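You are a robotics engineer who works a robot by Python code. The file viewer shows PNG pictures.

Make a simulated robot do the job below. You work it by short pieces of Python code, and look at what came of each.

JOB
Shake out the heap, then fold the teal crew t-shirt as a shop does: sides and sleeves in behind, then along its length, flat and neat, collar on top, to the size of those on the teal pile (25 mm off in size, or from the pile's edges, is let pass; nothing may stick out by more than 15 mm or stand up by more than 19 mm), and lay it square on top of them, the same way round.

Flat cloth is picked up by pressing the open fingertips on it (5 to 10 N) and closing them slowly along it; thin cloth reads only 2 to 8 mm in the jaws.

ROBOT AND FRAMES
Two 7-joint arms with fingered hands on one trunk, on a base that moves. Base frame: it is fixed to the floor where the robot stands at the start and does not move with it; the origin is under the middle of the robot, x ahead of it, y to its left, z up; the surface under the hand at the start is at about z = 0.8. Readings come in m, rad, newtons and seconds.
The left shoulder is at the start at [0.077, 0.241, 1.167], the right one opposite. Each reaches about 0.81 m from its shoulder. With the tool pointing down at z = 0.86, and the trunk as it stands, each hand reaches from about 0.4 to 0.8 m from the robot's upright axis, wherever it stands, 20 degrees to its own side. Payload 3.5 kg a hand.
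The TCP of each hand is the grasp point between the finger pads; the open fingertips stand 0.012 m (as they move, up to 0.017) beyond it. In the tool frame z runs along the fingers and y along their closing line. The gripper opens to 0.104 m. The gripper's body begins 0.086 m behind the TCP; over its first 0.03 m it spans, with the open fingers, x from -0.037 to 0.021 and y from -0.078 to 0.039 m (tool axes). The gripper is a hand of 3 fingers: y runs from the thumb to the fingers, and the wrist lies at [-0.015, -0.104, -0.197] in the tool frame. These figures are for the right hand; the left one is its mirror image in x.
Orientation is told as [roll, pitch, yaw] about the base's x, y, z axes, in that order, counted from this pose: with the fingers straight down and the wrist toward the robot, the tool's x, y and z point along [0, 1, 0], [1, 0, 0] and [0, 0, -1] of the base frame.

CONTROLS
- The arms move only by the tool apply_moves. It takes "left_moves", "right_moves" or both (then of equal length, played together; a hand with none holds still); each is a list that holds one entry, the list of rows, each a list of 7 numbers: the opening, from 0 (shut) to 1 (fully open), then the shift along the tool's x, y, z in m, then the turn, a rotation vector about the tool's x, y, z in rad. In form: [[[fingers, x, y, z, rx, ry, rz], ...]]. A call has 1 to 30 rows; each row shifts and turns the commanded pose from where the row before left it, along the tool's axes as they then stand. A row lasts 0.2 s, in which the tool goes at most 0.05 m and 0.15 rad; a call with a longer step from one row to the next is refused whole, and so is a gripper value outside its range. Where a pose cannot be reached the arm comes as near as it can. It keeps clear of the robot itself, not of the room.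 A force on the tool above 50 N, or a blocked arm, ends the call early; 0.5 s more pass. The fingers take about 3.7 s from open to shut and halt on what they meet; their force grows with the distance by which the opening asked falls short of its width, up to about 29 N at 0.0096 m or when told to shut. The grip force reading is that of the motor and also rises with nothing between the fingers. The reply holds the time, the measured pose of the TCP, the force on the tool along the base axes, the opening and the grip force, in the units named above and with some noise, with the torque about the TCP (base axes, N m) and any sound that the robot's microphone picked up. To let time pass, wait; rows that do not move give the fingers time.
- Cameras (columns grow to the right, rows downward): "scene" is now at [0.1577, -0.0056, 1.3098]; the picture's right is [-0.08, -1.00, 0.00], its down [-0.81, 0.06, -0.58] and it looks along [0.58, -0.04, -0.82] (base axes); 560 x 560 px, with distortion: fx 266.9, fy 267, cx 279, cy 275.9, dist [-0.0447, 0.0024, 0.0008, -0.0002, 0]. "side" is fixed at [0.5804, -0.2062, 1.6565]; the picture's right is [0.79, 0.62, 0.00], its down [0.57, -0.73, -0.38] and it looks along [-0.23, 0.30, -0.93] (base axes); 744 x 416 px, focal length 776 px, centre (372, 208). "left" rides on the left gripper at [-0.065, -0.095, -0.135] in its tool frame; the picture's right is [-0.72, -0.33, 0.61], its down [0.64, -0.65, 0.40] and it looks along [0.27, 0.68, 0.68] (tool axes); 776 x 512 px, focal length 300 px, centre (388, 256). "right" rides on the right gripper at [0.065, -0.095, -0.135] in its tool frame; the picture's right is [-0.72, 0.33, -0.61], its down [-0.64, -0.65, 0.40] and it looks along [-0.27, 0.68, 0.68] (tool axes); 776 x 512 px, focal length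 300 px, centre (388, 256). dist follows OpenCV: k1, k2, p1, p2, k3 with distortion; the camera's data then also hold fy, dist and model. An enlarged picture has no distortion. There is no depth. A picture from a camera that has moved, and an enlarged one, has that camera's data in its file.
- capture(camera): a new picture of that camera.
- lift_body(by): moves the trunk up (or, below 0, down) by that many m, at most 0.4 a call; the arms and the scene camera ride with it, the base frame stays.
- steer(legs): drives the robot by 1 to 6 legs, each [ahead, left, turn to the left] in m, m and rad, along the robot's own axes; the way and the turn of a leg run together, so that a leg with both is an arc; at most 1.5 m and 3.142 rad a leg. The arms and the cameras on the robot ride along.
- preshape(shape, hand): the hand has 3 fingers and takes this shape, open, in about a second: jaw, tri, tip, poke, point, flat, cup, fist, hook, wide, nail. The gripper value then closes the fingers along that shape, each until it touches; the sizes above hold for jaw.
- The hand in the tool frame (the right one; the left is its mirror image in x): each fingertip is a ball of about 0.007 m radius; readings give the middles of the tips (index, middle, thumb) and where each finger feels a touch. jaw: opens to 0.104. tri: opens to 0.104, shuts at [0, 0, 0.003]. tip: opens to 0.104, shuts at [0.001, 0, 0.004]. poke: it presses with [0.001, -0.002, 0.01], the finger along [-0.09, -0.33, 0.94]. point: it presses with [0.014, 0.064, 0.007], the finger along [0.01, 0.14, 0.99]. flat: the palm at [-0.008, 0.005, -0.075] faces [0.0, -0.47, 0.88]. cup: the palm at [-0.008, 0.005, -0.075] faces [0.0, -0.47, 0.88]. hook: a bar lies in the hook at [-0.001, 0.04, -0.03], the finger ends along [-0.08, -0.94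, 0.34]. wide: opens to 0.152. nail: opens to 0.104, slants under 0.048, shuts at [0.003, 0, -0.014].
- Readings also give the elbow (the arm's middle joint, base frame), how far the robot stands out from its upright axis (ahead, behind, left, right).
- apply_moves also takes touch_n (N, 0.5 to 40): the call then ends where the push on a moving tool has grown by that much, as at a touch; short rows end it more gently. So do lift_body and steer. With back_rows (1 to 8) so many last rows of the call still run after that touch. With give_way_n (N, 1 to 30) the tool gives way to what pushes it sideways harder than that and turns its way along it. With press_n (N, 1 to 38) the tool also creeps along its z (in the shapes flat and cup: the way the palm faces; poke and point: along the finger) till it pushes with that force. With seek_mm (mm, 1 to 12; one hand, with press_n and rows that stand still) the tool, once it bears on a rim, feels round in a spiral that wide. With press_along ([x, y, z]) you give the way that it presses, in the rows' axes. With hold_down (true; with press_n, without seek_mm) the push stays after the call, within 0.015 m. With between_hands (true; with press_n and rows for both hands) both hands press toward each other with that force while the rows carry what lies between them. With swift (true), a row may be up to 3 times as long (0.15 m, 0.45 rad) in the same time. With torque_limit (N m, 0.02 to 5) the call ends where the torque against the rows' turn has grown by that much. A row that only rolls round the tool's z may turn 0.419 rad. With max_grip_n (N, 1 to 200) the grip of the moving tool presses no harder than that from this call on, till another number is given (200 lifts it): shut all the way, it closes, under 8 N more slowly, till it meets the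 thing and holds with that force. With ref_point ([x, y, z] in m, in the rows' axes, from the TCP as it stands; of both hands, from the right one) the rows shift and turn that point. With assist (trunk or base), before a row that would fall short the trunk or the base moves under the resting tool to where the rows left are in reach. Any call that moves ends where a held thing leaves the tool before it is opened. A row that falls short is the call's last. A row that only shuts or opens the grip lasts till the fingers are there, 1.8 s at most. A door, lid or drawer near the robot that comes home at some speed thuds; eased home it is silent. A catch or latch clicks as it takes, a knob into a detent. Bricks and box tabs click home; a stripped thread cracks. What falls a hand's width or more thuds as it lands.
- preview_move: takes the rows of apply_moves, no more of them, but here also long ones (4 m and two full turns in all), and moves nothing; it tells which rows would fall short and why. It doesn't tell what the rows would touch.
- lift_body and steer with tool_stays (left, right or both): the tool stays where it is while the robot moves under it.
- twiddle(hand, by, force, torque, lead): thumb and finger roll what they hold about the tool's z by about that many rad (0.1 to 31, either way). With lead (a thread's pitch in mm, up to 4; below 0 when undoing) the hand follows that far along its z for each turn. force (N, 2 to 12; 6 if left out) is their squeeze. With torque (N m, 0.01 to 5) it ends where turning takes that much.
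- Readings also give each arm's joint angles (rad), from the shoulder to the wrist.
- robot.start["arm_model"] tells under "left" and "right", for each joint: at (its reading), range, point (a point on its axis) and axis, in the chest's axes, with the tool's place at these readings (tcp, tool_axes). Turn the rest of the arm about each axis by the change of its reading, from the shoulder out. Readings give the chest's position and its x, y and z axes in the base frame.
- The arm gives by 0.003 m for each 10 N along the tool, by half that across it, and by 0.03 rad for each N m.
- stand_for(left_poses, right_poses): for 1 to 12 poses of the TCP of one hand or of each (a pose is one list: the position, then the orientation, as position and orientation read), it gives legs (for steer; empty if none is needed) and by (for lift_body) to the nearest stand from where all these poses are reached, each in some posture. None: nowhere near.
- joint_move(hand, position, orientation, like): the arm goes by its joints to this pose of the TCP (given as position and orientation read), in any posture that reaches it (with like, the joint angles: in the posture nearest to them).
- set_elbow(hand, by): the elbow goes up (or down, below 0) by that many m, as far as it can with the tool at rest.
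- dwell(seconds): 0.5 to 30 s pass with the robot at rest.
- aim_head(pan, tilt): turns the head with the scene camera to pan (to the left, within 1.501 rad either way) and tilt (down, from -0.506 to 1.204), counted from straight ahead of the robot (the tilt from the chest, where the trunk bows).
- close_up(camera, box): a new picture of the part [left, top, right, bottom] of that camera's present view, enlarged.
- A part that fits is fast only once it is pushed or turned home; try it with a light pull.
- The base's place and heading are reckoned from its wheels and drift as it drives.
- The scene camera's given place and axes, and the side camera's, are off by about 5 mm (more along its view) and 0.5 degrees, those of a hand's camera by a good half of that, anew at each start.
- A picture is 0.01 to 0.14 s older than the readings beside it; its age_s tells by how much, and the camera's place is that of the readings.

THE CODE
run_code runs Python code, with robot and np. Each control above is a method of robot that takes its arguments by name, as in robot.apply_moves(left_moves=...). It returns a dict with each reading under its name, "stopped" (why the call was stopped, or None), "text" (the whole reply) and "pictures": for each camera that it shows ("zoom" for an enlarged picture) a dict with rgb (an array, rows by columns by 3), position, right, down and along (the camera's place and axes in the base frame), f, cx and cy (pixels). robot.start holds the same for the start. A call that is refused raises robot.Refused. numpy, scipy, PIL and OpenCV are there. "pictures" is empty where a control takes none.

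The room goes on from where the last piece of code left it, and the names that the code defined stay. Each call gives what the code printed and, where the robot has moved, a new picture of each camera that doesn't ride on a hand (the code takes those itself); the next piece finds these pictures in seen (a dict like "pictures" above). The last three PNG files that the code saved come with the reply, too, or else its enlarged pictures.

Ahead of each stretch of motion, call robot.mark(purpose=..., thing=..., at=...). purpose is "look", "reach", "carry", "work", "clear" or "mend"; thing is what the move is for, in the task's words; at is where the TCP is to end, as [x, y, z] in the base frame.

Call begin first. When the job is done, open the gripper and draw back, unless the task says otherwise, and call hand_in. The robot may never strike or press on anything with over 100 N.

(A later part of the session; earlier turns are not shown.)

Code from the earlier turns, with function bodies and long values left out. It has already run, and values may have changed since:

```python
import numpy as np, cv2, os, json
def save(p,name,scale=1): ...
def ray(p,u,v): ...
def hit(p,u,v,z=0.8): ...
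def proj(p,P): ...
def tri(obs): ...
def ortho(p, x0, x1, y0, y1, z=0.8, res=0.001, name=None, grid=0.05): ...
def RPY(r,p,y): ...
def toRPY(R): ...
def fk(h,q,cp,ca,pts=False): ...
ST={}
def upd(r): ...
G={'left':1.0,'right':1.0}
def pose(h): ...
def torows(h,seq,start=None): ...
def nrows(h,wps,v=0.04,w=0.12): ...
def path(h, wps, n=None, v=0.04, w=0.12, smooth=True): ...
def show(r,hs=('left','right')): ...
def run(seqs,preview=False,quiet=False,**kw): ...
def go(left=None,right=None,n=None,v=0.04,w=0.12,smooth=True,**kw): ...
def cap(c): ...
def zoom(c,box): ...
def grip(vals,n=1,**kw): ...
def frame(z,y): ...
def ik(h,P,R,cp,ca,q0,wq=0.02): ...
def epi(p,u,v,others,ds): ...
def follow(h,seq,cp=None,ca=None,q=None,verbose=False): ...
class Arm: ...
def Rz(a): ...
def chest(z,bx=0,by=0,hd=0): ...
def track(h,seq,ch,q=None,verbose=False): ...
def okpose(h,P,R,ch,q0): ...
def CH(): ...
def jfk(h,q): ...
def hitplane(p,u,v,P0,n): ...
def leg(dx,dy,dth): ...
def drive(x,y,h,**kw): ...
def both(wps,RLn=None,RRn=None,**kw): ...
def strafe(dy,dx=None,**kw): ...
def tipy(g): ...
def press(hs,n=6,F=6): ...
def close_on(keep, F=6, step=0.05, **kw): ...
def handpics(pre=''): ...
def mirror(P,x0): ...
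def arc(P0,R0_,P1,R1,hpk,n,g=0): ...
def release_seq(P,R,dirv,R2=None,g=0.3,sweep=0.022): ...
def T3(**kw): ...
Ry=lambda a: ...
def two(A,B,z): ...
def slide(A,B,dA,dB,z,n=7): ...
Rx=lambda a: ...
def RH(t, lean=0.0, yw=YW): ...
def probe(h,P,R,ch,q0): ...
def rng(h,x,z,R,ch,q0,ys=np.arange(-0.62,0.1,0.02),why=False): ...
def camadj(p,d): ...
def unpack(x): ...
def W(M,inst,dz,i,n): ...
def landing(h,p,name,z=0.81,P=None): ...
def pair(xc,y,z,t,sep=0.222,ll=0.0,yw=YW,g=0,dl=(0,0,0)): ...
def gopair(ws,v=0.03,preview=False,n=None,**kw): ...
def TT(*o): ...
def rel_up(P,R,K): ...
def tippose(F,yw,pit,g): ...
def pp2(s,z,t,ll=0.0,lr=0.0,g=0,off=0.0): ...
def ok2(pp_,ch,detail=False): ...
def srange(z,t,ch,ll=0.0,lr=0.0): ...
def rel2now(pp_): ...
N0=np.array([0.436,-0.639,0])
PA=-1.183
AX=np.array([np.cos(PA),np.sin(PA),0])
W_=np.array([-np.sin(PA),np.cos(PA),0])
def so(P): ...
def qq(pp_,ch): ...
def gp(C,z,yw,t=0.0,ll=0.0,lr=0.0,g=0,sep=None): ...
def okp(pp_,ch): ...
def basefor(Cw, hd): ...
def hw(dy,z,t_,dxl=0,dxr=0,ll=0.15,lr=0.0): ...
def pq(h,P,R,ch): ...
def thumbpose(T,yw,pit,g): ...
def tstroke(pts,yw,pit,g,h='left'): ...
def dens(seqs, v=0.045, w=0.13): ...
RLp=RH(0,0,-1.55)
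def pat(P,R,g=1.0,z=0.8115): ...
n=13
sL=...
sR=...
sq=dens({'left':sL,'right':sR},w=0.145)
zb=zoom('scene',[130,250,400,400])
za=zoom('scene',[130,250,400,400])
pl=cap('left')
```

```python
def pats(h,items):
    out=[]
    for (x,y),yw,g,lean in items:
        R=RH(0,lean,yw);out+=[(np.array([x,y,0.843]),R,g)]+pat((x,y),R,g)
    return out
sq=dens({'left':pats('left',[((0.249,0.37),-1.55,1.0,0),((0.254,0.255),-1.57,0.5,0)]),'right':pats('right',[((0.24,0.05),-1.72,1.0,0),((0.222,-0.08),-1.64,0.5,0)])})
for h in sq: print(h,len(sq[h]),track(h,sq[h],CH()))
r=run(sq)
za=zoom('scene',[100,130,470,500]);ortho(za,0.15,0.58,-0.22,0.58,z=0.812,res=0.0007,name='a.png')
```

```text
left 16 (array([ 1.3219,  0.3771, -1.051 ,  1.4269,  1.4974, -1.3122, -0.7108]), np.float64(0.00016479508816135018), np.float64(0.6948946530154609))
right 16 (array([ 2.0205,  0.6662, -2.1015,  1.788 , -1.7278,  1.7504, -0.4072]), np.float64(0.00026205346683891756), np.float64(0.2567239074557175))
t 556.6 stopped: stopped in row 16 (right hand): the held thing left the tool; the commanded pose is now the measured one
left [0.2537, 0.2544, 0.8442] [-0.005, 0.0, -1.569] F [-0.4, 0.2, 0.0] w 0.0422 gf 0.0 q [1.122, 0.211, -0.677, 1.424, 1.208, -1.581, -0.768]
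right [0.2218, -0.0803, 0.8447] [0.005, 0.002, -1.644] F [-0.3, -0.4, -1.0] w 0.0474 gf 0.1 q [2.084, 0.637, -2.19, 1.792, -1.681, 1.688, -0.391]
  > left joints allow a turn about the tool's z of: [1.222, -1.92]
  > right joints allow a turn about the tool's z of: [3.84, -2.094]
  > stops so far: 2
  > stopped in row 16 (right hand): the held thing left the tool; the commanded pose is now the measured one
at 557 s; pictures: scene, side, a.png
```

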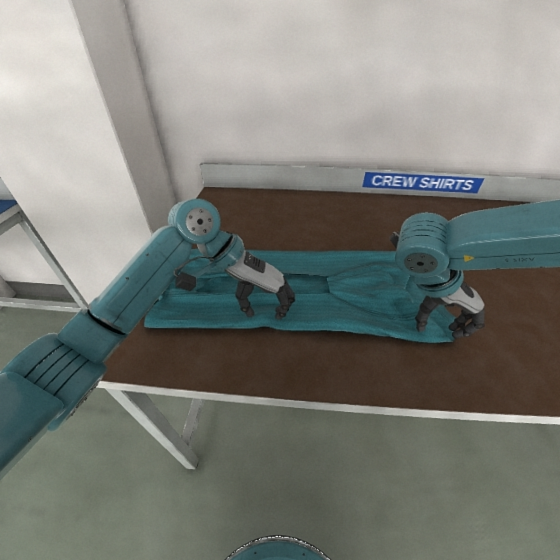

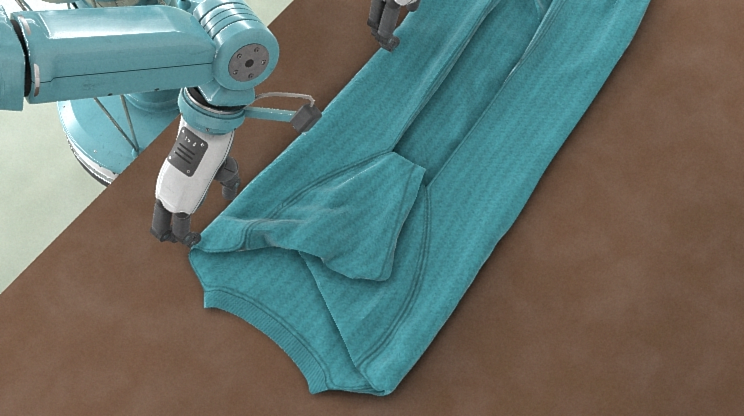

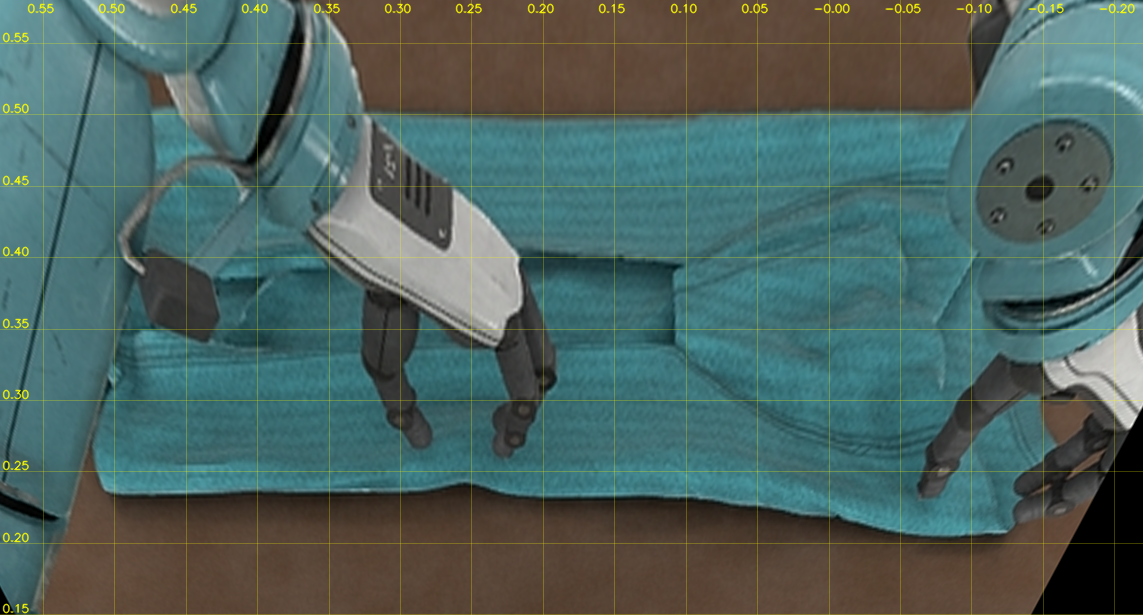

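```python
G['left']=0.5;G['right']=0.5
print('neighbour leg',hit(cap('scene'),35,428,0.0))
def pile_pair(s,z,t,ll=0,lr=0,sep=0.235,off=0):
    return gp(N0+AX*s+W_*off,z,PA,t,ll,lr,0,sep)
def srng(z,t,ch,ll=0.1,lr=0.05):
    ss=[round(float(s_),3) for s_ in np.arange(-0.05,0.56,0.025) if okp(pile_pair(s_,z,t,ll,lr),ch)]
    return (min(ss),max(ss)) if ss else None
for bx,by,hd in ((-0.048,-0.72,-0.608),(-0.05,-0.77,-0.608),(-0.05,-0.77,-0.75),(-0.05,-0.77,-0.45)):
  for cz in (1.2,1.3,1.4):
    ch=chest(cz,bx,by,hd)
    print(bx,by,hd,cz,[(z,t_,srng(z,t_,ch)) for z in (1.17,1.03) for t_ in (0.0,0.3,0.55)])
```

```text
neighbour leg [0.2585 1.3138 0.    ]
-0.048 -0.72 -0.608 1.2 [(1.17, 0.0, (0.25, 0.325)), (1.17, 0.3, (0.3, 0.4)), (1.17, 0.55, (0.35, 0.45)), (1.03, 0.0, (0.25, 0.375)), (1.03, 0.3, (0.3, 0.425)), (1.03, 0.55, (0.375, 0.45))]
-0.048 -0.72 -0.608 1.3 [(1.17, 0.0, (0.25, 0.35)), (1.17, 0.3, (0.3, 0.4)), (1.17, 0.55, (0.35, 0.45)), (1.03, 0.0, (0.25, 0.35)), (1.03, 0.3, (0.325, 0.4)), (1.03, 0.55, (0.4, 0.4))]
-0.048 -0.72 -0.608 1.4 [(1.17, 0.0, (0.25, 0.325)), (1.17, 0.3, (0.325, 0.375)), (1.17, 0.55, (0.4, 0.4)), (1.03, 0.0, None), (1.03, 0.3, None), (1.03, 0.55, None)]
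-0.05 -0.77 -0.608 1.2 [(1.17, 0.0, None), (1.17, 0.3, (0.4, 0.425)), (1.17, 0.55, (0.45, 0.475)), (1.03, 0.0, (0.325, 0.4)), (1.03, 0.3, (0.4, 0.45)), (1.03, 0.55, (0.45, 0.475))]
-0.05 -0.77 -0.608 1.3 [(1.17, 0.0, (0.35, 0.375)), (1.17, 0.3, (0.4, 0.425)), (1.17, 0.55, (0.475, 0.475)), (1.03, 0.0, (0.35, 0.375)), (1.03, 0.3, None), (1.03, 0.55, None)]
-0.05 -0.77 -0.608 1.4 [(1.17, 0.0, None), (1.17, 0.3, None), (1.17, 0.55, None), (1.03, 0.0, None), (1.03, 0.3, None), (1.03, 0.55, None)]
-0.05 -0.77 -0.75 1.2 [(1.17, 0.0, None), (1.17, 0.3, None), (1.17, 0.55, None), (1.03, 0.0, None), (1.03, 0.3, None), (1.03, 0.55, None)]
-0.05 -0.77 -0.75 1.3 [(1.17, 0.0, None), (1.17, 0.3, None), (1.17, 0.55, None), (1.03, 0.0, None), (1.03, 0.3, None), (1.03, 0.55, None)]
-0.05 -0.77 -0.75 1.4 [(1.17, 0.0, None), (1.17, 0.3, None), (1.17, 0.55, None), (1.03, 0.0, None), (1.03, 0.3, None), (1.03, 0.55, None)]
-0.05 -0.77 -0.45 1.2 [(1.17, 0.0, (0.225, 0.325)), (1.17, 0.3, (0.275, 0.375)), (1.17, 0.55, (0.325, 0.425)), (1.03, 0.0, (0.225, 0.35)), (1.03, 0.3, (0.3, 0.4)), (1.03, 0.55, (0.35, 0.425))]
-0.05 -0.77 -0.45 1.3 [(1.17, 0.0, (0.225, 0.325)), (1.17, 0.3, (0.275, 0.375)), (1.17, 0.55, (0.35, 0.425)), (1.03, 0.0, (0.225, 0.325)), (1.03, 0.3, (0.3, 0.375)), (1.03, 0.55, (0.35, 0.375))]
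-0.05 -0.77 -0.45 1.4 [(1.17, 0.0, (0.225, 0.3)), (1.17, 0.3, (0.3, 0.35)), (1.17, 0.55, (0.35, 0.375)), (1.03, 0.0, (0.25, 0.275)), (1.03, 0.3, None), (1.03, 0.55, None)]
at 557 s; pictures: none, as the robot has not moved
```

```python
def tonow(pp_,B):
    x0,y0,h0=ST['robot x, y, heading'];Rr=Rz(h0-B[2])
    return tuple((Rr@(P-np.array([B[0],B[1],0]))+np.array([x0,y0,0]),Rr@R,g) for P,R,g in pp_)
for B in ((-0.17,0.60,-0.3),(-0.17,0.63,-0.4),(-0.17,0.65,-0.5)):
    ch=chest(1.11,*B);print(B)
    for y,z,t_ in ((0.495,0.812,0.0),(0.49,0.88,0.0),(0.42,0.98,0.15),(0.36,1.03,0.3),(0.32,1.03,0.3),(0.32,0.83,0.3),(0.30,0.83,0.4)):
        print('  ',y,z,t_,qq(gp((0.368,y),z,-1.57,t_,0.0,0.0,0,0.2),ch))
```

```text
(-0.17, 0.6, -0.3)
   0.495 0.812 0.0 [('l', 1.04, 0.22, 0.0001, 0.62), ('r', 1.39, -0.28, 0.0001, 0.12)]
   0.49 0.88 0.0 [('l', 1.09, 0.23, 0.0001, 0.54), ('r', 1.46, -0.25, 0.0, 0.15)]
   0.42 0.98 0.15 [('l', 0.92, 0.08, 0.0001, 0.48), ('r', 1.56, -0.15, 0.0, 0.18)]
   0.36 1.03 0.3 [('l', 0.69, -0.05, 0.0002, 0.35), ('r', 1.62, -0.09, 0.0, 0.14)]
   0.32 1.03 0.3 [('l', 0.2, -0.24, 0.0029, 0.16), ('r', 1.7, 0.02, 0.0, 0.16)]
   0.32 0.83 0.3 [('l', 0.2, -0.24, 0.0078, 0.16), ('r', 1.65, -0.02, 0.0, 0.21)]
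   0.3 0.83 0.4 [('l', 0.2, -0.25, 0.0128, 0.15), ('r', 1.64, -0.04, 0.0, 0.17)]
(-0.17, 0.63, -0.4)
   0.495 0.812 0.0 [('l', 1.14, 0.31, 0.0, 0.64), ('r', 1.34, -0.32, 0.0001, 0.08)]
   0.49 0.88 0.0 [('l', 1.18, 0.32, 0.0001, 0.54), ('r', 1.41, -0.29, 0.0001, 0.11)]
   0.42 0.98 0.15 [('l', 1.02, 0.17, 0.0001, 0.55), ('r', 1.5, -0.19, 0.0, 0.18)]
   0.36 1.03 0.3 [('l', 0.81, 0.03, 0.0001, 0.44), ('r', 1.55, -0.13, 0.0, 0.15)]
   0.32 1.03 0.3 [('l', 0.47, -0.11, 0.0002, 0.29), ('r', 1.61, -0.02, 0.0, 0.17)]
   0.32 0.83 0.3 [('l', 0.21, -0.17, 0.001, 0.17), ('r', 1.57, -0.06, 0.0, 0.22)]
   0.3 0.83 0.4 [('l', 0.2, -0.19, 0.0061, 0.16), ('r', 1.55, -0.08, 0.0, 0.17)]
(-0.17, 0.65, -0.5)
   0.495 0.812 0.0 [('l', 1.25, 0.42, 0.0, 0.63), ('r', 1.25, -0.35, 0.0002, 0.05)]
   0.49 0.88 0.0 [('l', 1.29, 0.43, 0.0001, 0.53), ('r', 1.32, -0.35, 0.0003, 0.05)]
   0.42 0.98 0.15 [('l', 1.14, 0.28, 0.0001, 0.54), ('r', 1.41, -0.25, 0.0001, 0.15)]
   0.36 1.03 0.3 [('l', 0.95, 0.14, 0.0001, 0.55), ('r', 1.45, -0.19, 0.0, 0.15)]
   0.32 1.03 0.3 [('l', 0.7, 0.03, 0.0001, 0.43), ('r', 1.5, -0.09, 0.0, 0.17)]
   0.32 0.83 0.3 [('l', 0.61, 0.0, 0.0002, 0.4), ('r', 1.46, -0.13, 0.0, 0.22)]
   0.3 0.83 0.4 [('l', 0.48, -0.05, 0.0003, 0.35), ('r', 1.43, -0.15, 0.0, 0.18)]
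at 557 s; pictures: none, as the robot has not moved
```

```python
B=(-0.17,0.665,-0.47)
w=tonow(gp((0.368,0.47),0.885,-1.57,0.0,0.0,0.0,0.45,0.205),B);print(w[0][0],w[1][0])
robot.mark(purpose='reach',thing='teal t-shirt: hem corners',at=[0.368,0.495,0.812])
up=tuple((pose(h)[0]+[0,0.02*i,0.035],pose(h)[1],0.45) for i,h in enumerate(('left','right')))
r=gopair([up,w],v=0.04,preview=True)
```

```text
[0.3727 0.3409 0.885 ] [0.1912 0.2455 0.885 ]
left (array([ 1.4276,  0.3511, -0.8758,  1.0557,  1.3368, -1.3116, -0.5977]), np.float64(0.0001216570894179161), np.float64(0.6955510461497816))
right (array([ 2.1182, -0.2251, -2.0027,  1.4458, -1.4671,  1.7062, -0.4881]), np.float64(0.0002754550851104904), np.float64(0.17628119234648065))
preview 9 rows: every row is in reach
left fingertips at the last pose, as now bent (base frame): [[0.382, 0.311, 0.881], [0.397, 0.318, 0.881], [0.358, 0.369, 0.882]]
right fingertips at the last pose, as now bent (base frame): [[0.211, 0.219, 0.881], [0.196, 0.212, 0.881], [0.176, 0.274, 0.882]]
at 557 s; pictures: scene, side
```

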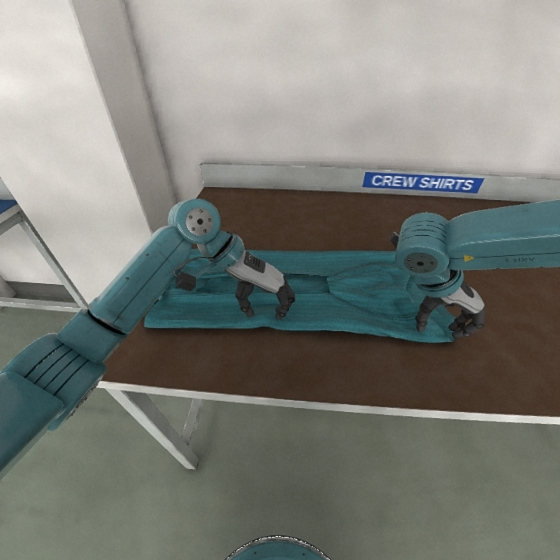

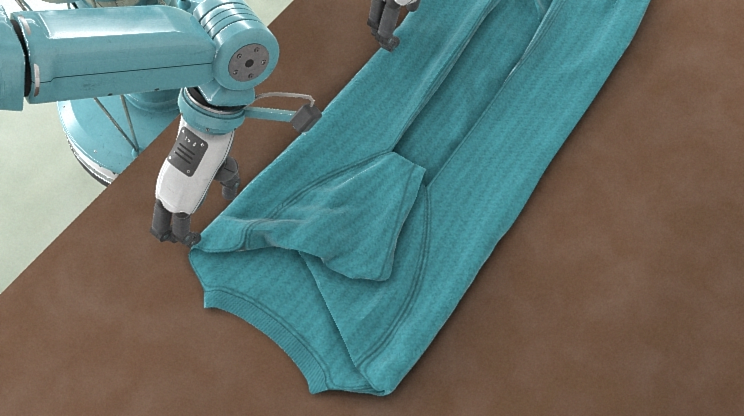

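```python
Rq=RH(0,0,-1.62)
sR=[(np.array([0.265,-0.055,0.857]),Rq,0.5),(np.array([0.303,-0.03,0.85]),Rq,0.5)]+pat((0.306,-0.028),Rq,0.5,z=0.8135)
sL=path('left',[up[0],w[0]],len(sR))
robot.mark(purpose='work',thing='teal t-shirt: pat the near sleeve flat',at=[0.306,-0.028,0.8135])
r=run(dens({'left':sL,'right':sR}),quiet=True);print(r['stopped'])
robot.mark(purpose='reach',thing='teal t-shirt: hem corners',at=[0.368,0.495,0.812])
r=go(right=[(pose('right')[0]+[-0.01,0.03,0.035],pose('right')[1],0.45),w[1]],v=0.045)
drive(*B)
pl=cap('left');pr=cap('right');ps=cap('scene')
ortho(pl,0.18,0.56,0.3,0.6,z=0.812,res=0.0005,name='a.png',grid=0.02);ortho(pr,0.18,0.56,0.3,0.6,z=0.812,res=0.0005,name='b.png',grid=0.02)
```

```text
None
t 561.1 stopped: None
right [0.1913, 0.2459, 0.8848] [-0.007, -0.005, -1.086] F [-0.2, -0.7, 0.1] w 0.0474 gf 0.0 q [1.916, -0.166, -1.785, 1.433, -1.709, 1.939, -0.501]
  > right joints allow a turn about the tool's z of: [4.014, -2.269]
  > stops so far: 2
t 563.9 stopped: None
left [0.4699, 0.4665, 0.8857] [0.0, 0.002, -1.569] F [-0.3, 0.3, 0.2] w 0.047 gf 0.1 q [1.326, 0.241, -0.578, 1.058, 1.086, -1.464, -0.649]
right [0.2656, 0.4661, 0.885] [-0.005, -0.003, -1.571] F [0.4, -0.1, -0.5] w 0.0474 gf 0.2 q [1.916, -0.164, -1.787, 1.436, -1.709, 1.937, -0.501]
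  > stops so far: 2
base [-0.1708, 0.6665, -0.476] [0.71, 0.24, 0.37, 0.3]
at 564 s; pictures: scene, side, a.png, b.png
```

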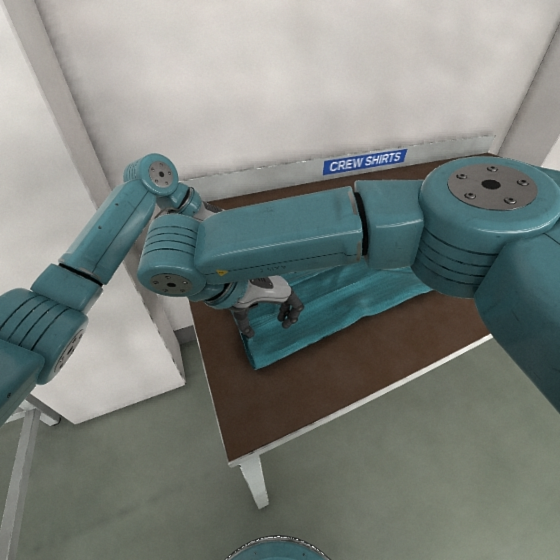

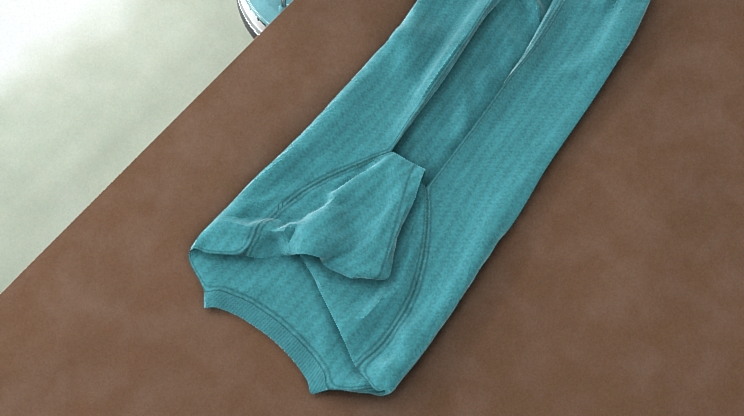

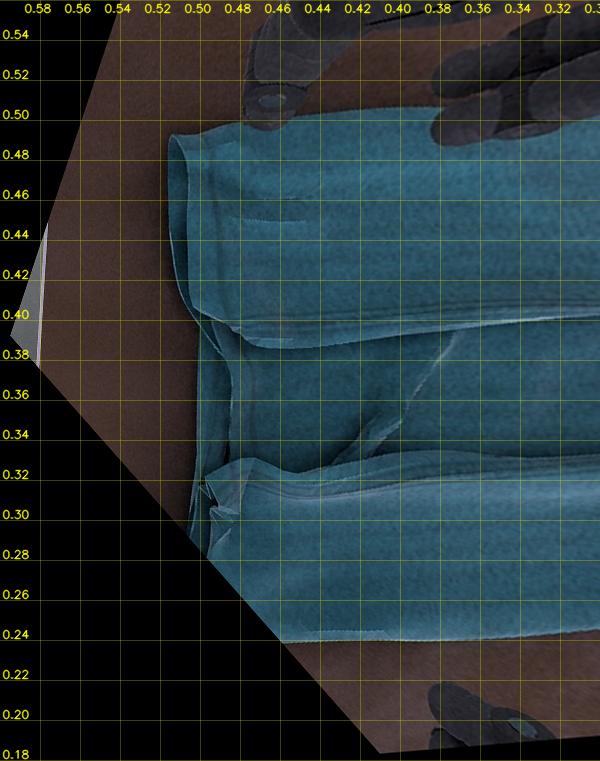

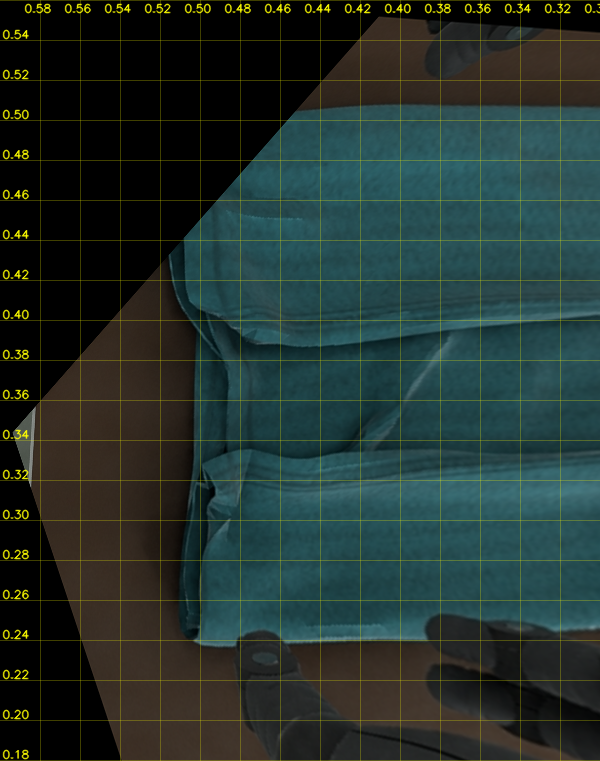

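```python
Rh_=RH(0.03,0,-1.56)
Lp=np.array([0.469,0.498,0.82]);Rp=np.array([0.267,0.492,0.82])
sq={'left':path('left',[(Lp+[0,-0.003,0.025],Rh_,0.45),(Lp,Rh_,0.45)],5),'right':path('right',[(Rp+[0,-0.003,0.025],Rh_,0.45),(Rp,Rh_,0.45)],5)}
for h in sq: print(h,track(h,sq[h],CH()))
r=run(sq)
if not r['stopped']:
    press(['left','right'],n=6,F=6)
    close_on({'left':0,'right':0},F=6)
z2=zoom('left',[340,230,560,460]);save(z2,'a.png',1.2)
z3=zoom('right',[220,230,440,460]);save(z3,'b.png',1.2)
```

```text
left (array([ 1.1801,  0.3712, -0.6488,  1.1526,  1.1837, -1.3126, -0.6937]), np.float64(6.430660877756604e-05), np.float64(0.6945436442945767))
right (array([ 1.8953, -0.3228, -2.0088,  1.3202, -1.6397,  1.7537, -0.4459]), np.float64(6.797780114317254e-05), np.float64(0.07862933212012696))
t 565.4 stopped: None
left [0.4699, 0.4981, 0.8193] [0.002, -0.031, -1.564] F [-0.3, 0.5, 0.1] w 0.047 gf 0.0 q [1.147, 0.325, -0.548, 1.148, 1.103, -1.365, -0.726]
right [0.2677, 0.4916, 0.8198] [0.002, -0.035, -1.564] F [0.2, 0.1, 0.5] w 0.0474 gf 0.0 q [1.665, -0.253, -1.758, 1.316, -1.963, 1.998, -0.503]
  > left joints allow a turn about the tool's z of: [0.524, -0.873]
  > right joints allow a turn about the tool's z of: [0.698, -2.269]
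  > stops so far: 2
t 567.0 stopped: None
left [0.47, 0.4979, 0.8137] [0.002, -0.037, -1.562] F [0.9, 0.9, 4.8] w 0.047 gf 0.1 q [1.138, 0.321, -0.546, 1.138, 1.103, -1.349, -0.738]
right [0.2676, 0.4916, 0.815] [0.004, -0.042, -1.562] F [0.3, 0.1, 7.2] w 0.047 gf 0.1 q [1.658, -0.258, -1.772, 1.307, -1.972, 1.99, -0.503]
  > left_mean force: [0.17, 0.57, 2.76]
  > right_mean force: [0.27, 0.27, 3.29]
  > left joints allow a turn about the tool's z of: [0.524, -0.698]
  > right joints allow a turn about the tool's z of: [0.698, -2.269]
  > stops so far: 2
t 571.5 stopped: None
left [0.4697, 0.496, 0.8132] [0.002, -0.039, -1.562] F [1.5, -2.6, 6.3] w 0.0044 gf 29.8 q [1.138, 0.319, -0.546, 1.136, 1.103, -1.346, -0.74]
right [0.2684, 0.4906, 0.8143] [0.003, -0.037, -1.562] F [2.3, -2.5, 6.2] w 0.0107 gf 28.8 q [1.658, -0.255, -1.77, 1.307, -1.972, 1.984, -0.506]
  > left_mean force: [-0.12, -1.23, 5.83]
  > right_mean force: [-0.01, -1.74, 5.75]
  > left joints allow a turn about the tool's z of: [0.524, -0.698]
  > right joints allow a turn about the tool's z of: [0.698, -2.269]
  > stops so far: 2
at 572 s; pictures: scene, side, a.png, b.png
```

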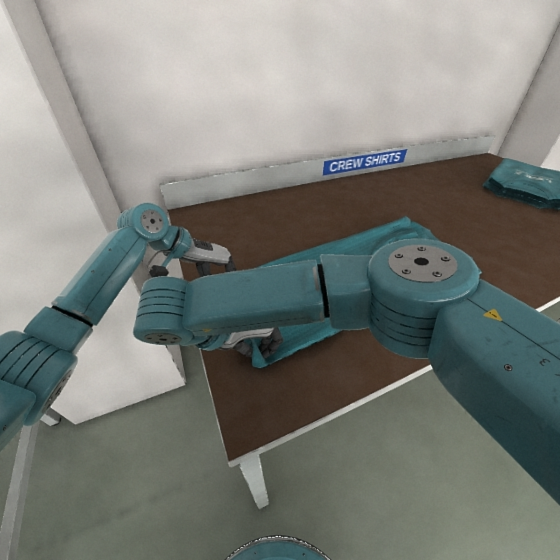

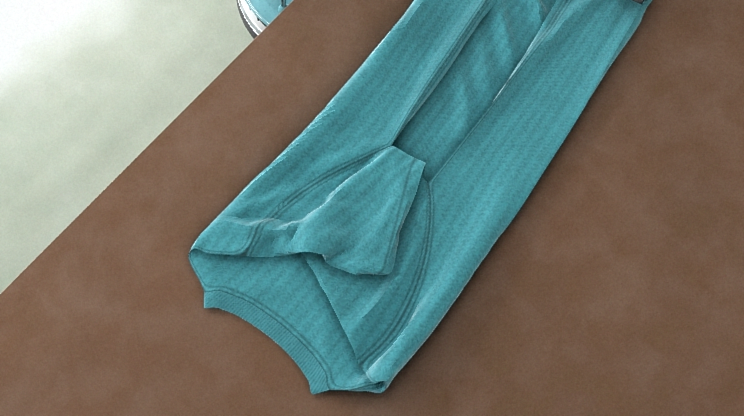

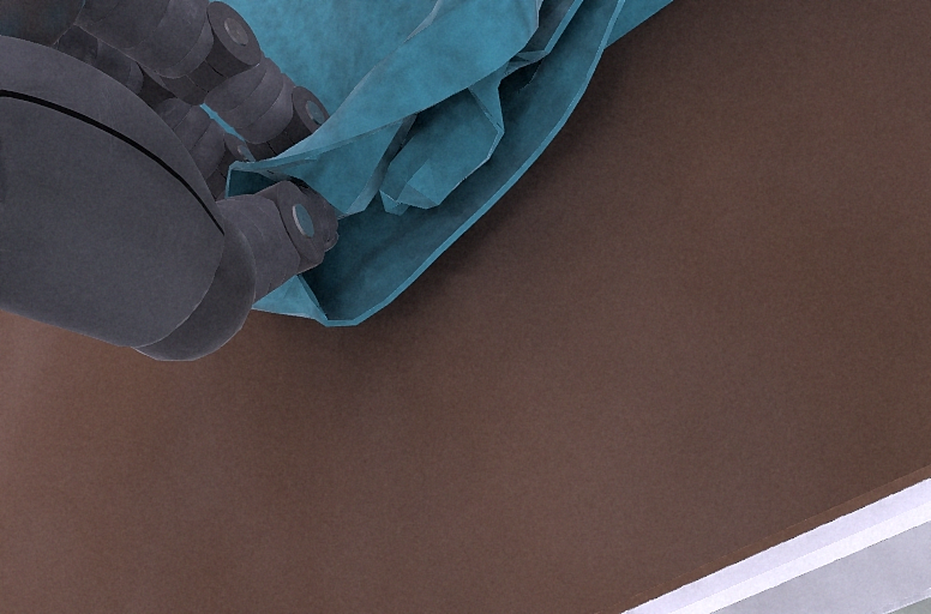

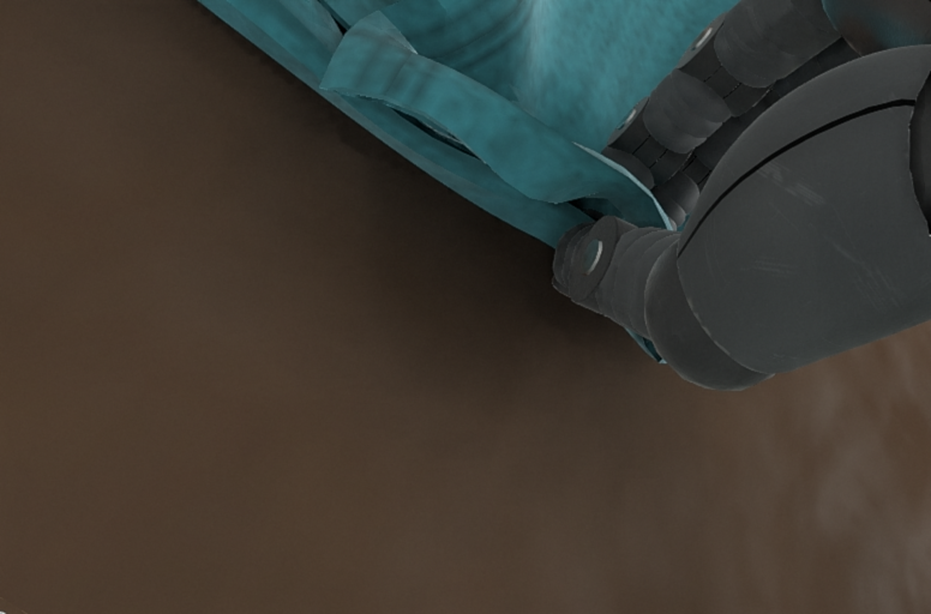

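```python
robot.mark(purpose='work',thing='teal t-shirt: fold the hem up to the shoulders',at=[0.346,-0.105,0.835])
PL0=pose('left')[0];PR0=pose('right')[0]
def hw(dy,z,t_,yw=-1.562,dx=0): return (np.array([PL0[0]+dx,PL0[1]+dy,z]),RH(t_,0,yw),0),(np.array([PR0[0]+dx,PR0[1]+dy,z]),RH(t_,0,yw),0)
ws=[hw(-0.008,0.845,0.05),hw(-0.035,0.90,0.1),hw(-0.075,0.96,0.15)]
for h,i in (('left',0),('right',1)): print(h,track(h,path(h,[w[i] for w in ws],7),CH()))
r=gopair(ws,v=0.025)
pl=cap('left');pr=cap('right');save(pl,'a.png',1.2);save(pr,'b.png',1.2)
```

```text
left (array([ 1.4794,  0.2213, -0.6571,  0.9906,  1.2436, -1.3621, -0.5965]), np.float64(5.111685596088521e-05), np.float64(0.6227099420923208))
right (array([ 2.3163, -0.1788, -2.0441,  1.4748, -1.4084,  1.7812, -0.6172]), np.float64(5.317848339416338e-05), np.float64(0.22264479130272663))
t 574.1 stopped: None
left [0.4699, 0.422, 0.955] [-0.003, -0.143, -1.56] F [-0.7, 0.3, 0.1] w 0.0007 gf 28.9 q [1.436, 0.168, -0.525, 0.99, 1.121, -1.426, -0.623]
right [0.2677, 0.416, 0.957] [-0.005, -0.141, -1.564] F [0.0, 0.1, -1.0] w 0.0048 gf 29.5 q [2.1, -0.096, -1.81, 1.477, -1.649, 2.016, -0.604]
  > left joints allow a turn about the tool's z of: [0.349, -0.873]
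  > right joints allow a turn about the tool's z of: [4.014, -2.269]
  > stops so far: 2
at 574 s; pictures: scene, side, a.png, b.png
```

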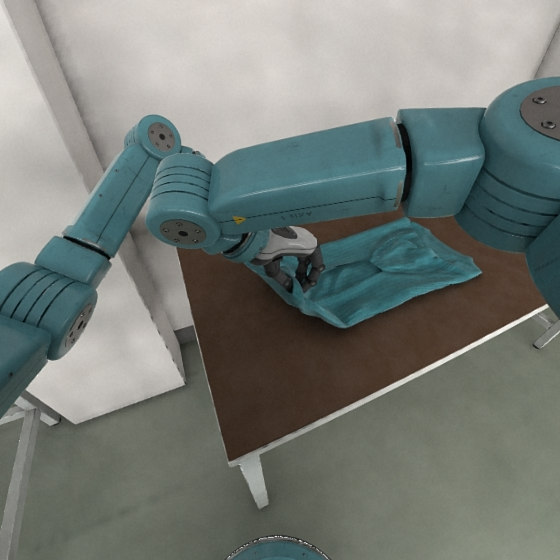

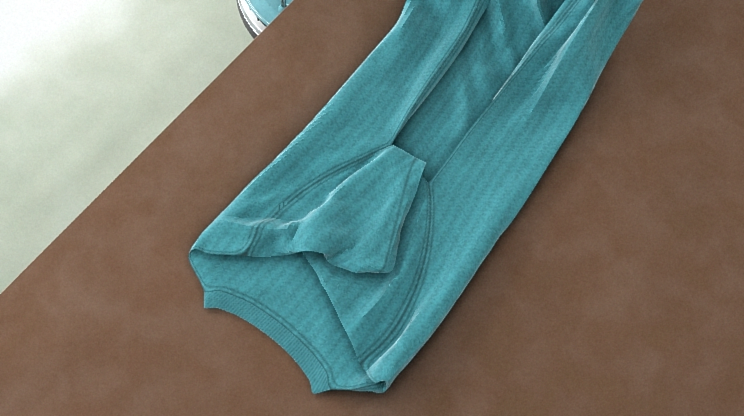

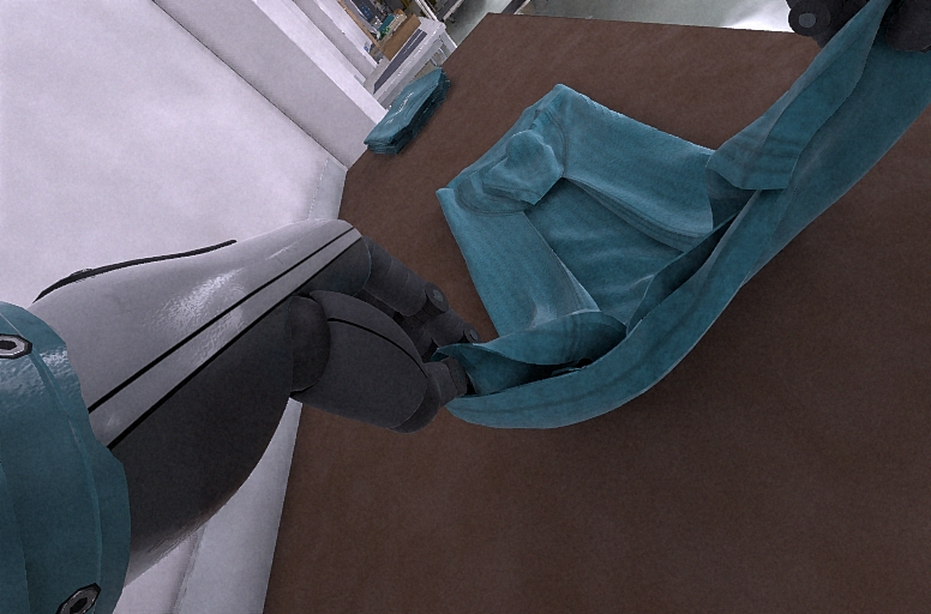

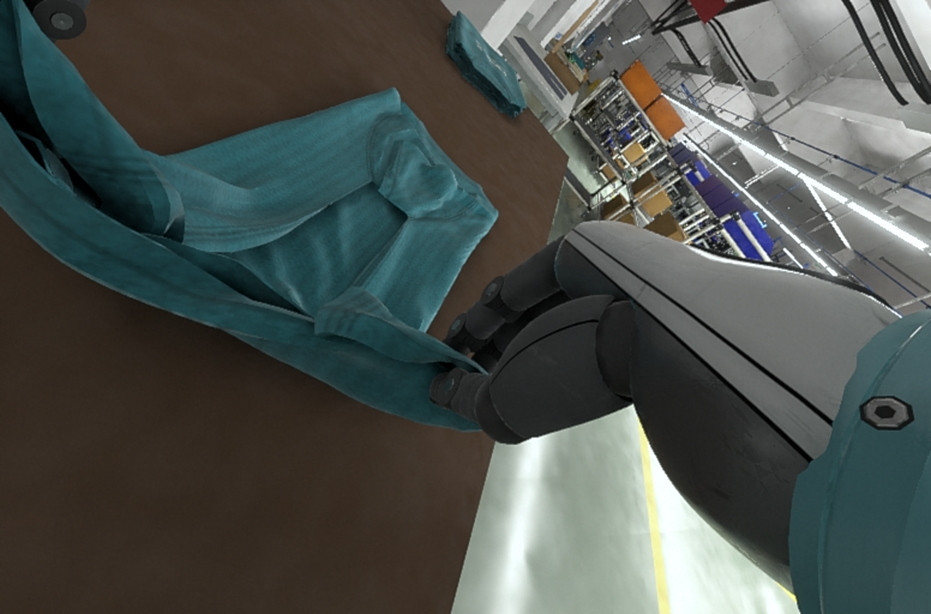

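```python
b=basefor((0.355,0.0),ST['robot x, y, heading'][2]-0.055);print(b)
drive(*b)
pl=cap('left');pr=cap('right');pside=cap('side');save(pl,'a.png',1.2);save(pr,'b.png',1.2)
ortho(pr,0.15,0.56,-0.25,0.1,z=0.81,res=0.0006,name='c.png',grid=0.02)
```

```text
(np.float64(-0.16995673616035034), np.float64(0.27717719090840104), -0.531)
t 579.5 stopped: None
left [0.4535, 0.0037, 0.9553] [-0.002, -0.143, -1.621] F [-0.4, 0.5, 0.0] w 0.0007 gf 28.6 q [1.436, 0.168, -0.525, 0.99, 1.121, -1.426, -0.625]
right [0.2512, 0.0107, 0.9567] [-0.005, -0.141, -1.627] F [-0.1, 0.2, -0.4] w 0.0048 gf 28.8 q [2.098, -0.098, -1.81, 1.475, -1.651, 2.016, -0.604]
  > stops so far: 2
base [-0.1685, 0.2911, -0.534] [0.72, 0.24, 0.35, 0.3]
at 580 s; pictures: scene, side, a.png, b.png, c.png
```

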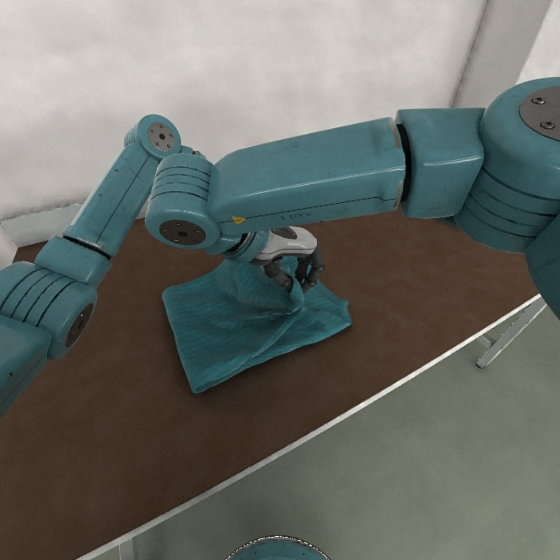

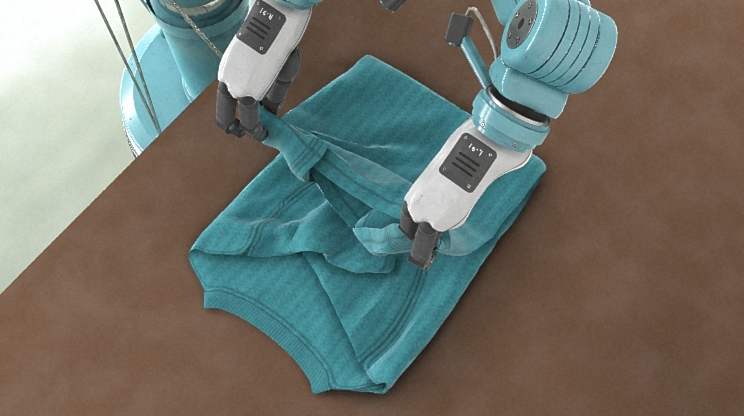

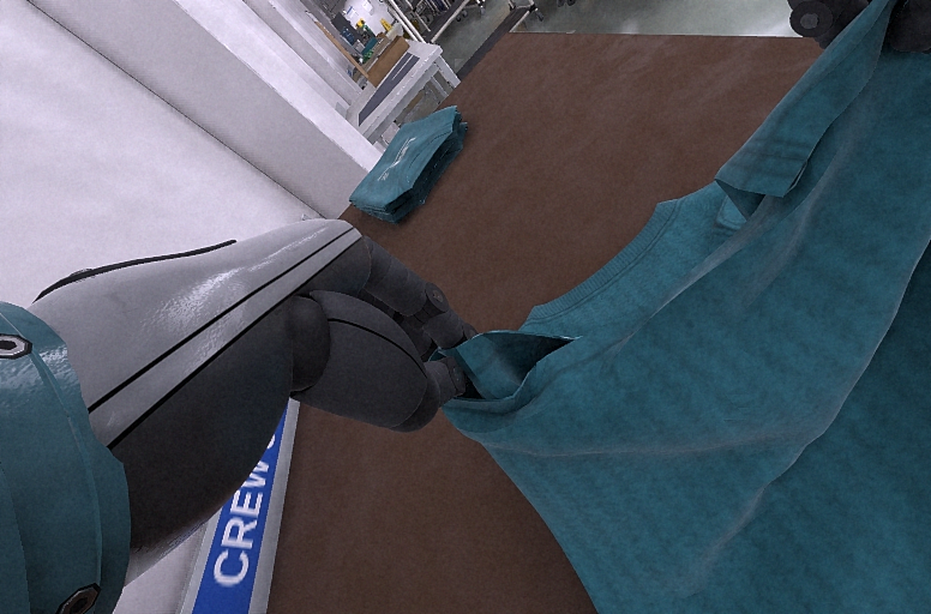

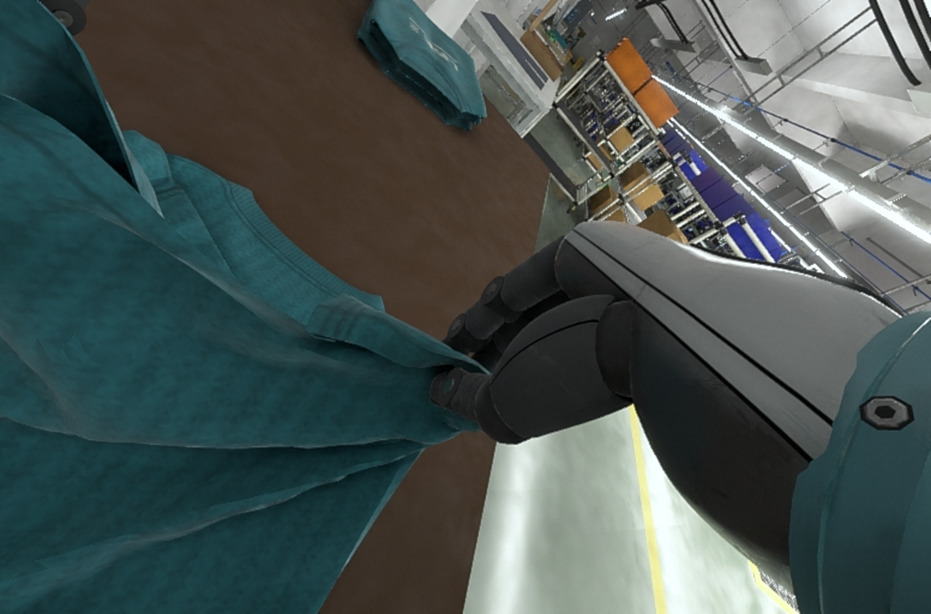

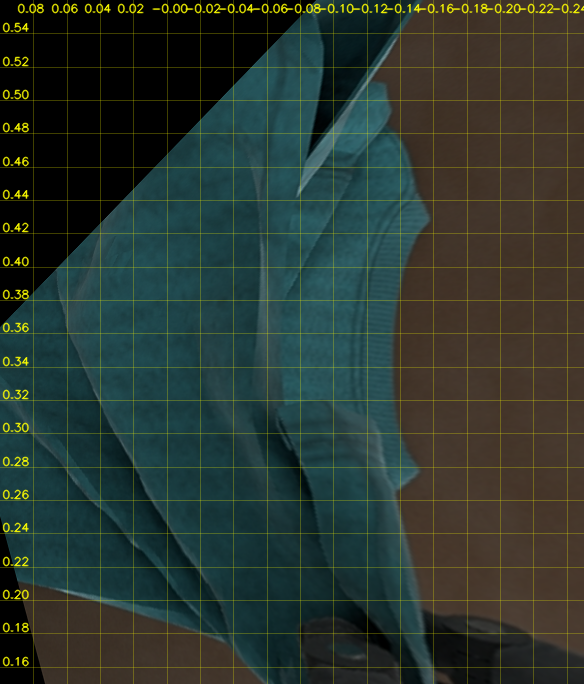

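```python
ortho(pside,0.15,0.58,-0.22,0.35,z=0.815,res=0.0006,name='a.png')
z1=zoom('scene',[150,230,370,410]);save(z1,'b.png',1.7)
z2=zoom('side',[230,80,520,300]);save(z2,'c.png',1.5)
```

```text
at 581 s; pictures: a.png, b.png, c.png
```

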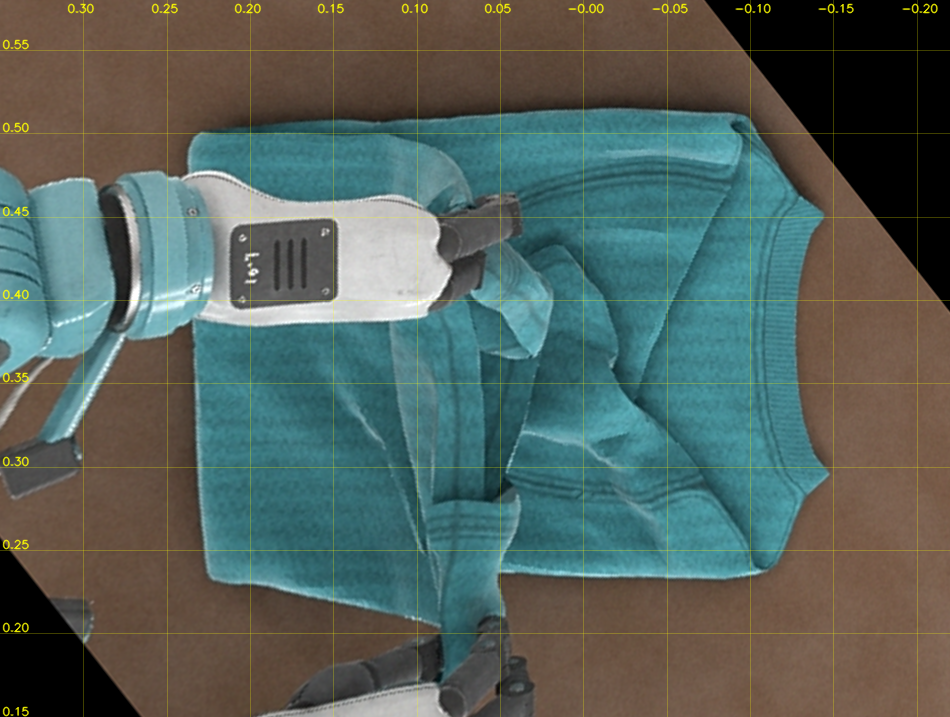

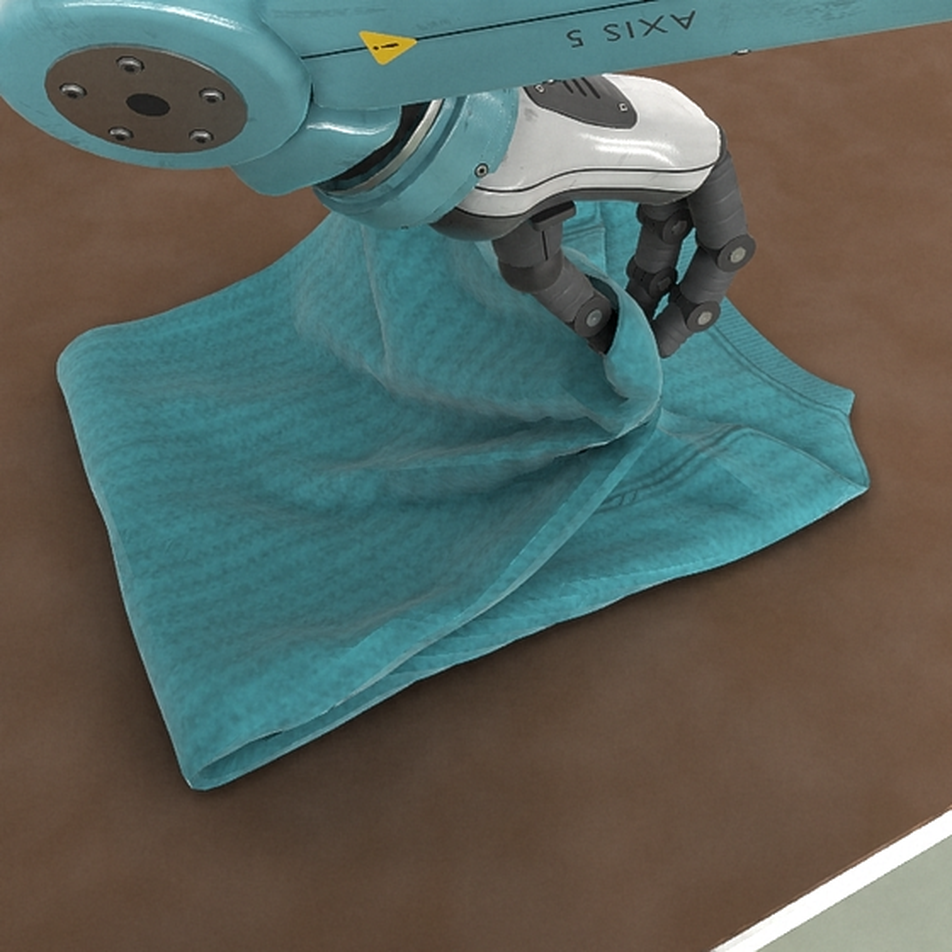

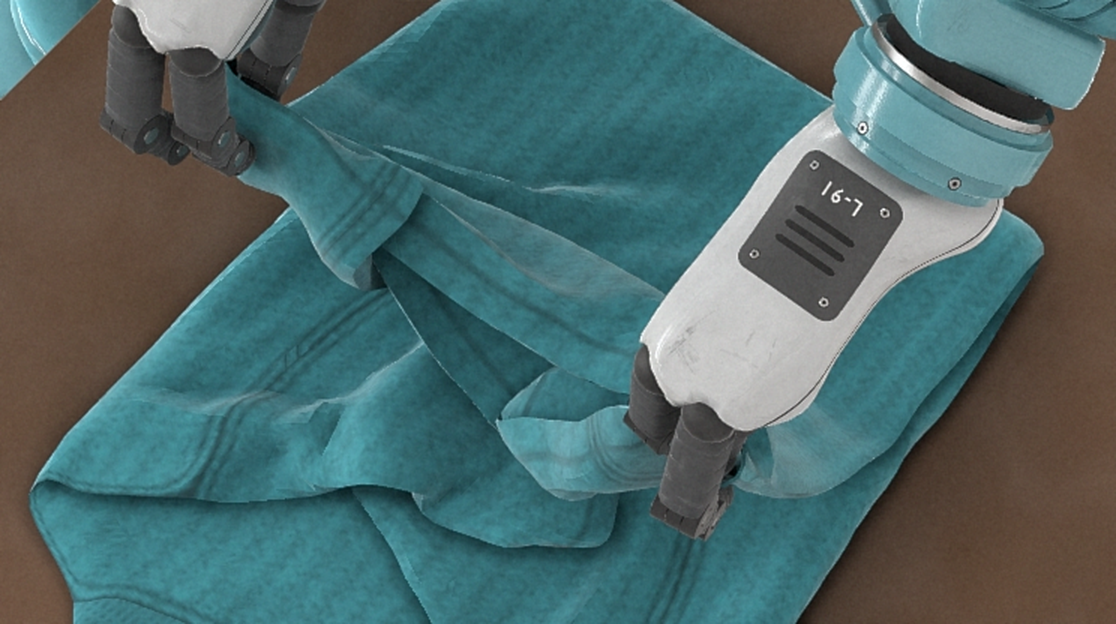

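```python
PL0=pose('left')[0];PR0=pose('right')[0];yw=-1.615
def hw2(dy,z,t_,dl=0,dr=0): return (np.array([PL0[0]+dl,PL0[1]+dy,z]),RH(t_,0,yw),0),(np.array([PR0[0]+dr,PR0[1]+dy,z]),RH(t_,0,yw),0)
ws=[hw2(-0.045,0.915,0.2,0.004,-0.001),hw2(-0.075,0.872,0.25,0.007,-0.002),hw2(-0.088,0.843,0.3,0.008,-0.002)]
for h,i in (('left',0),('right',1)): print(h,track(h,path(h,[w[i] for w in ws],7),CH()))
r=gopair(ws,v=0.022)
pl=cap('left');pr=cap('right');pside=cap('side')
ortho(pside,0.15,0.58,-0.22,0.35,z=0.822,res=0.0006,name='a.png');save(pl,'b.png',1.2);save(pr,'c.png',1.2)
```

```text
left (array([ 1.522 , -0.1089, -0.5282,  0.1973,  1.3412, -0.9473, -1.197 ]), np.float64(0.005787111243864718), np.float64(0.16243221420167275))
right (array([ 2.0115, -0.0901, -2.2154,  1.4935, -1.7683,  1.7507, -0.5314]), np.float64(2.9294354269550325e-05), np.float64(0.25647676695661437))
t 582.7 stopped: None
left [0.4598, -0.0758, 0.8606] [-0.002, -0.267, -1.62] F [-0.5, 0.2, 0.4] w 0.0007 gf 28.9 q [1.58, -0.113, -0.503, 0.168, 1.283, -1.009, -1.162]
right [0.2497, -0.0776, 0.8433] [0.002, -0.304, -1.616] F [0.5, 1.0, 0.0] w 0.0044 gf 28.5 q [1.923, -0.028, -2.089, 1.497, -1.897, 1.871, -0.56]
  > left hand out of reach, approached as far as the arm can: row 7 (row 7: the arm is stretched; short by 0.019 m and 0.035 rad)
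  > left joints allow a turn about the tool's z of: [0.0, 0.0]
  > right joints allow a turn about the tool's z of: [3.84, -2.094]
  > stops so far: 2
at 583 s; pictures: scene, side, a.png, b.png, c.png
```

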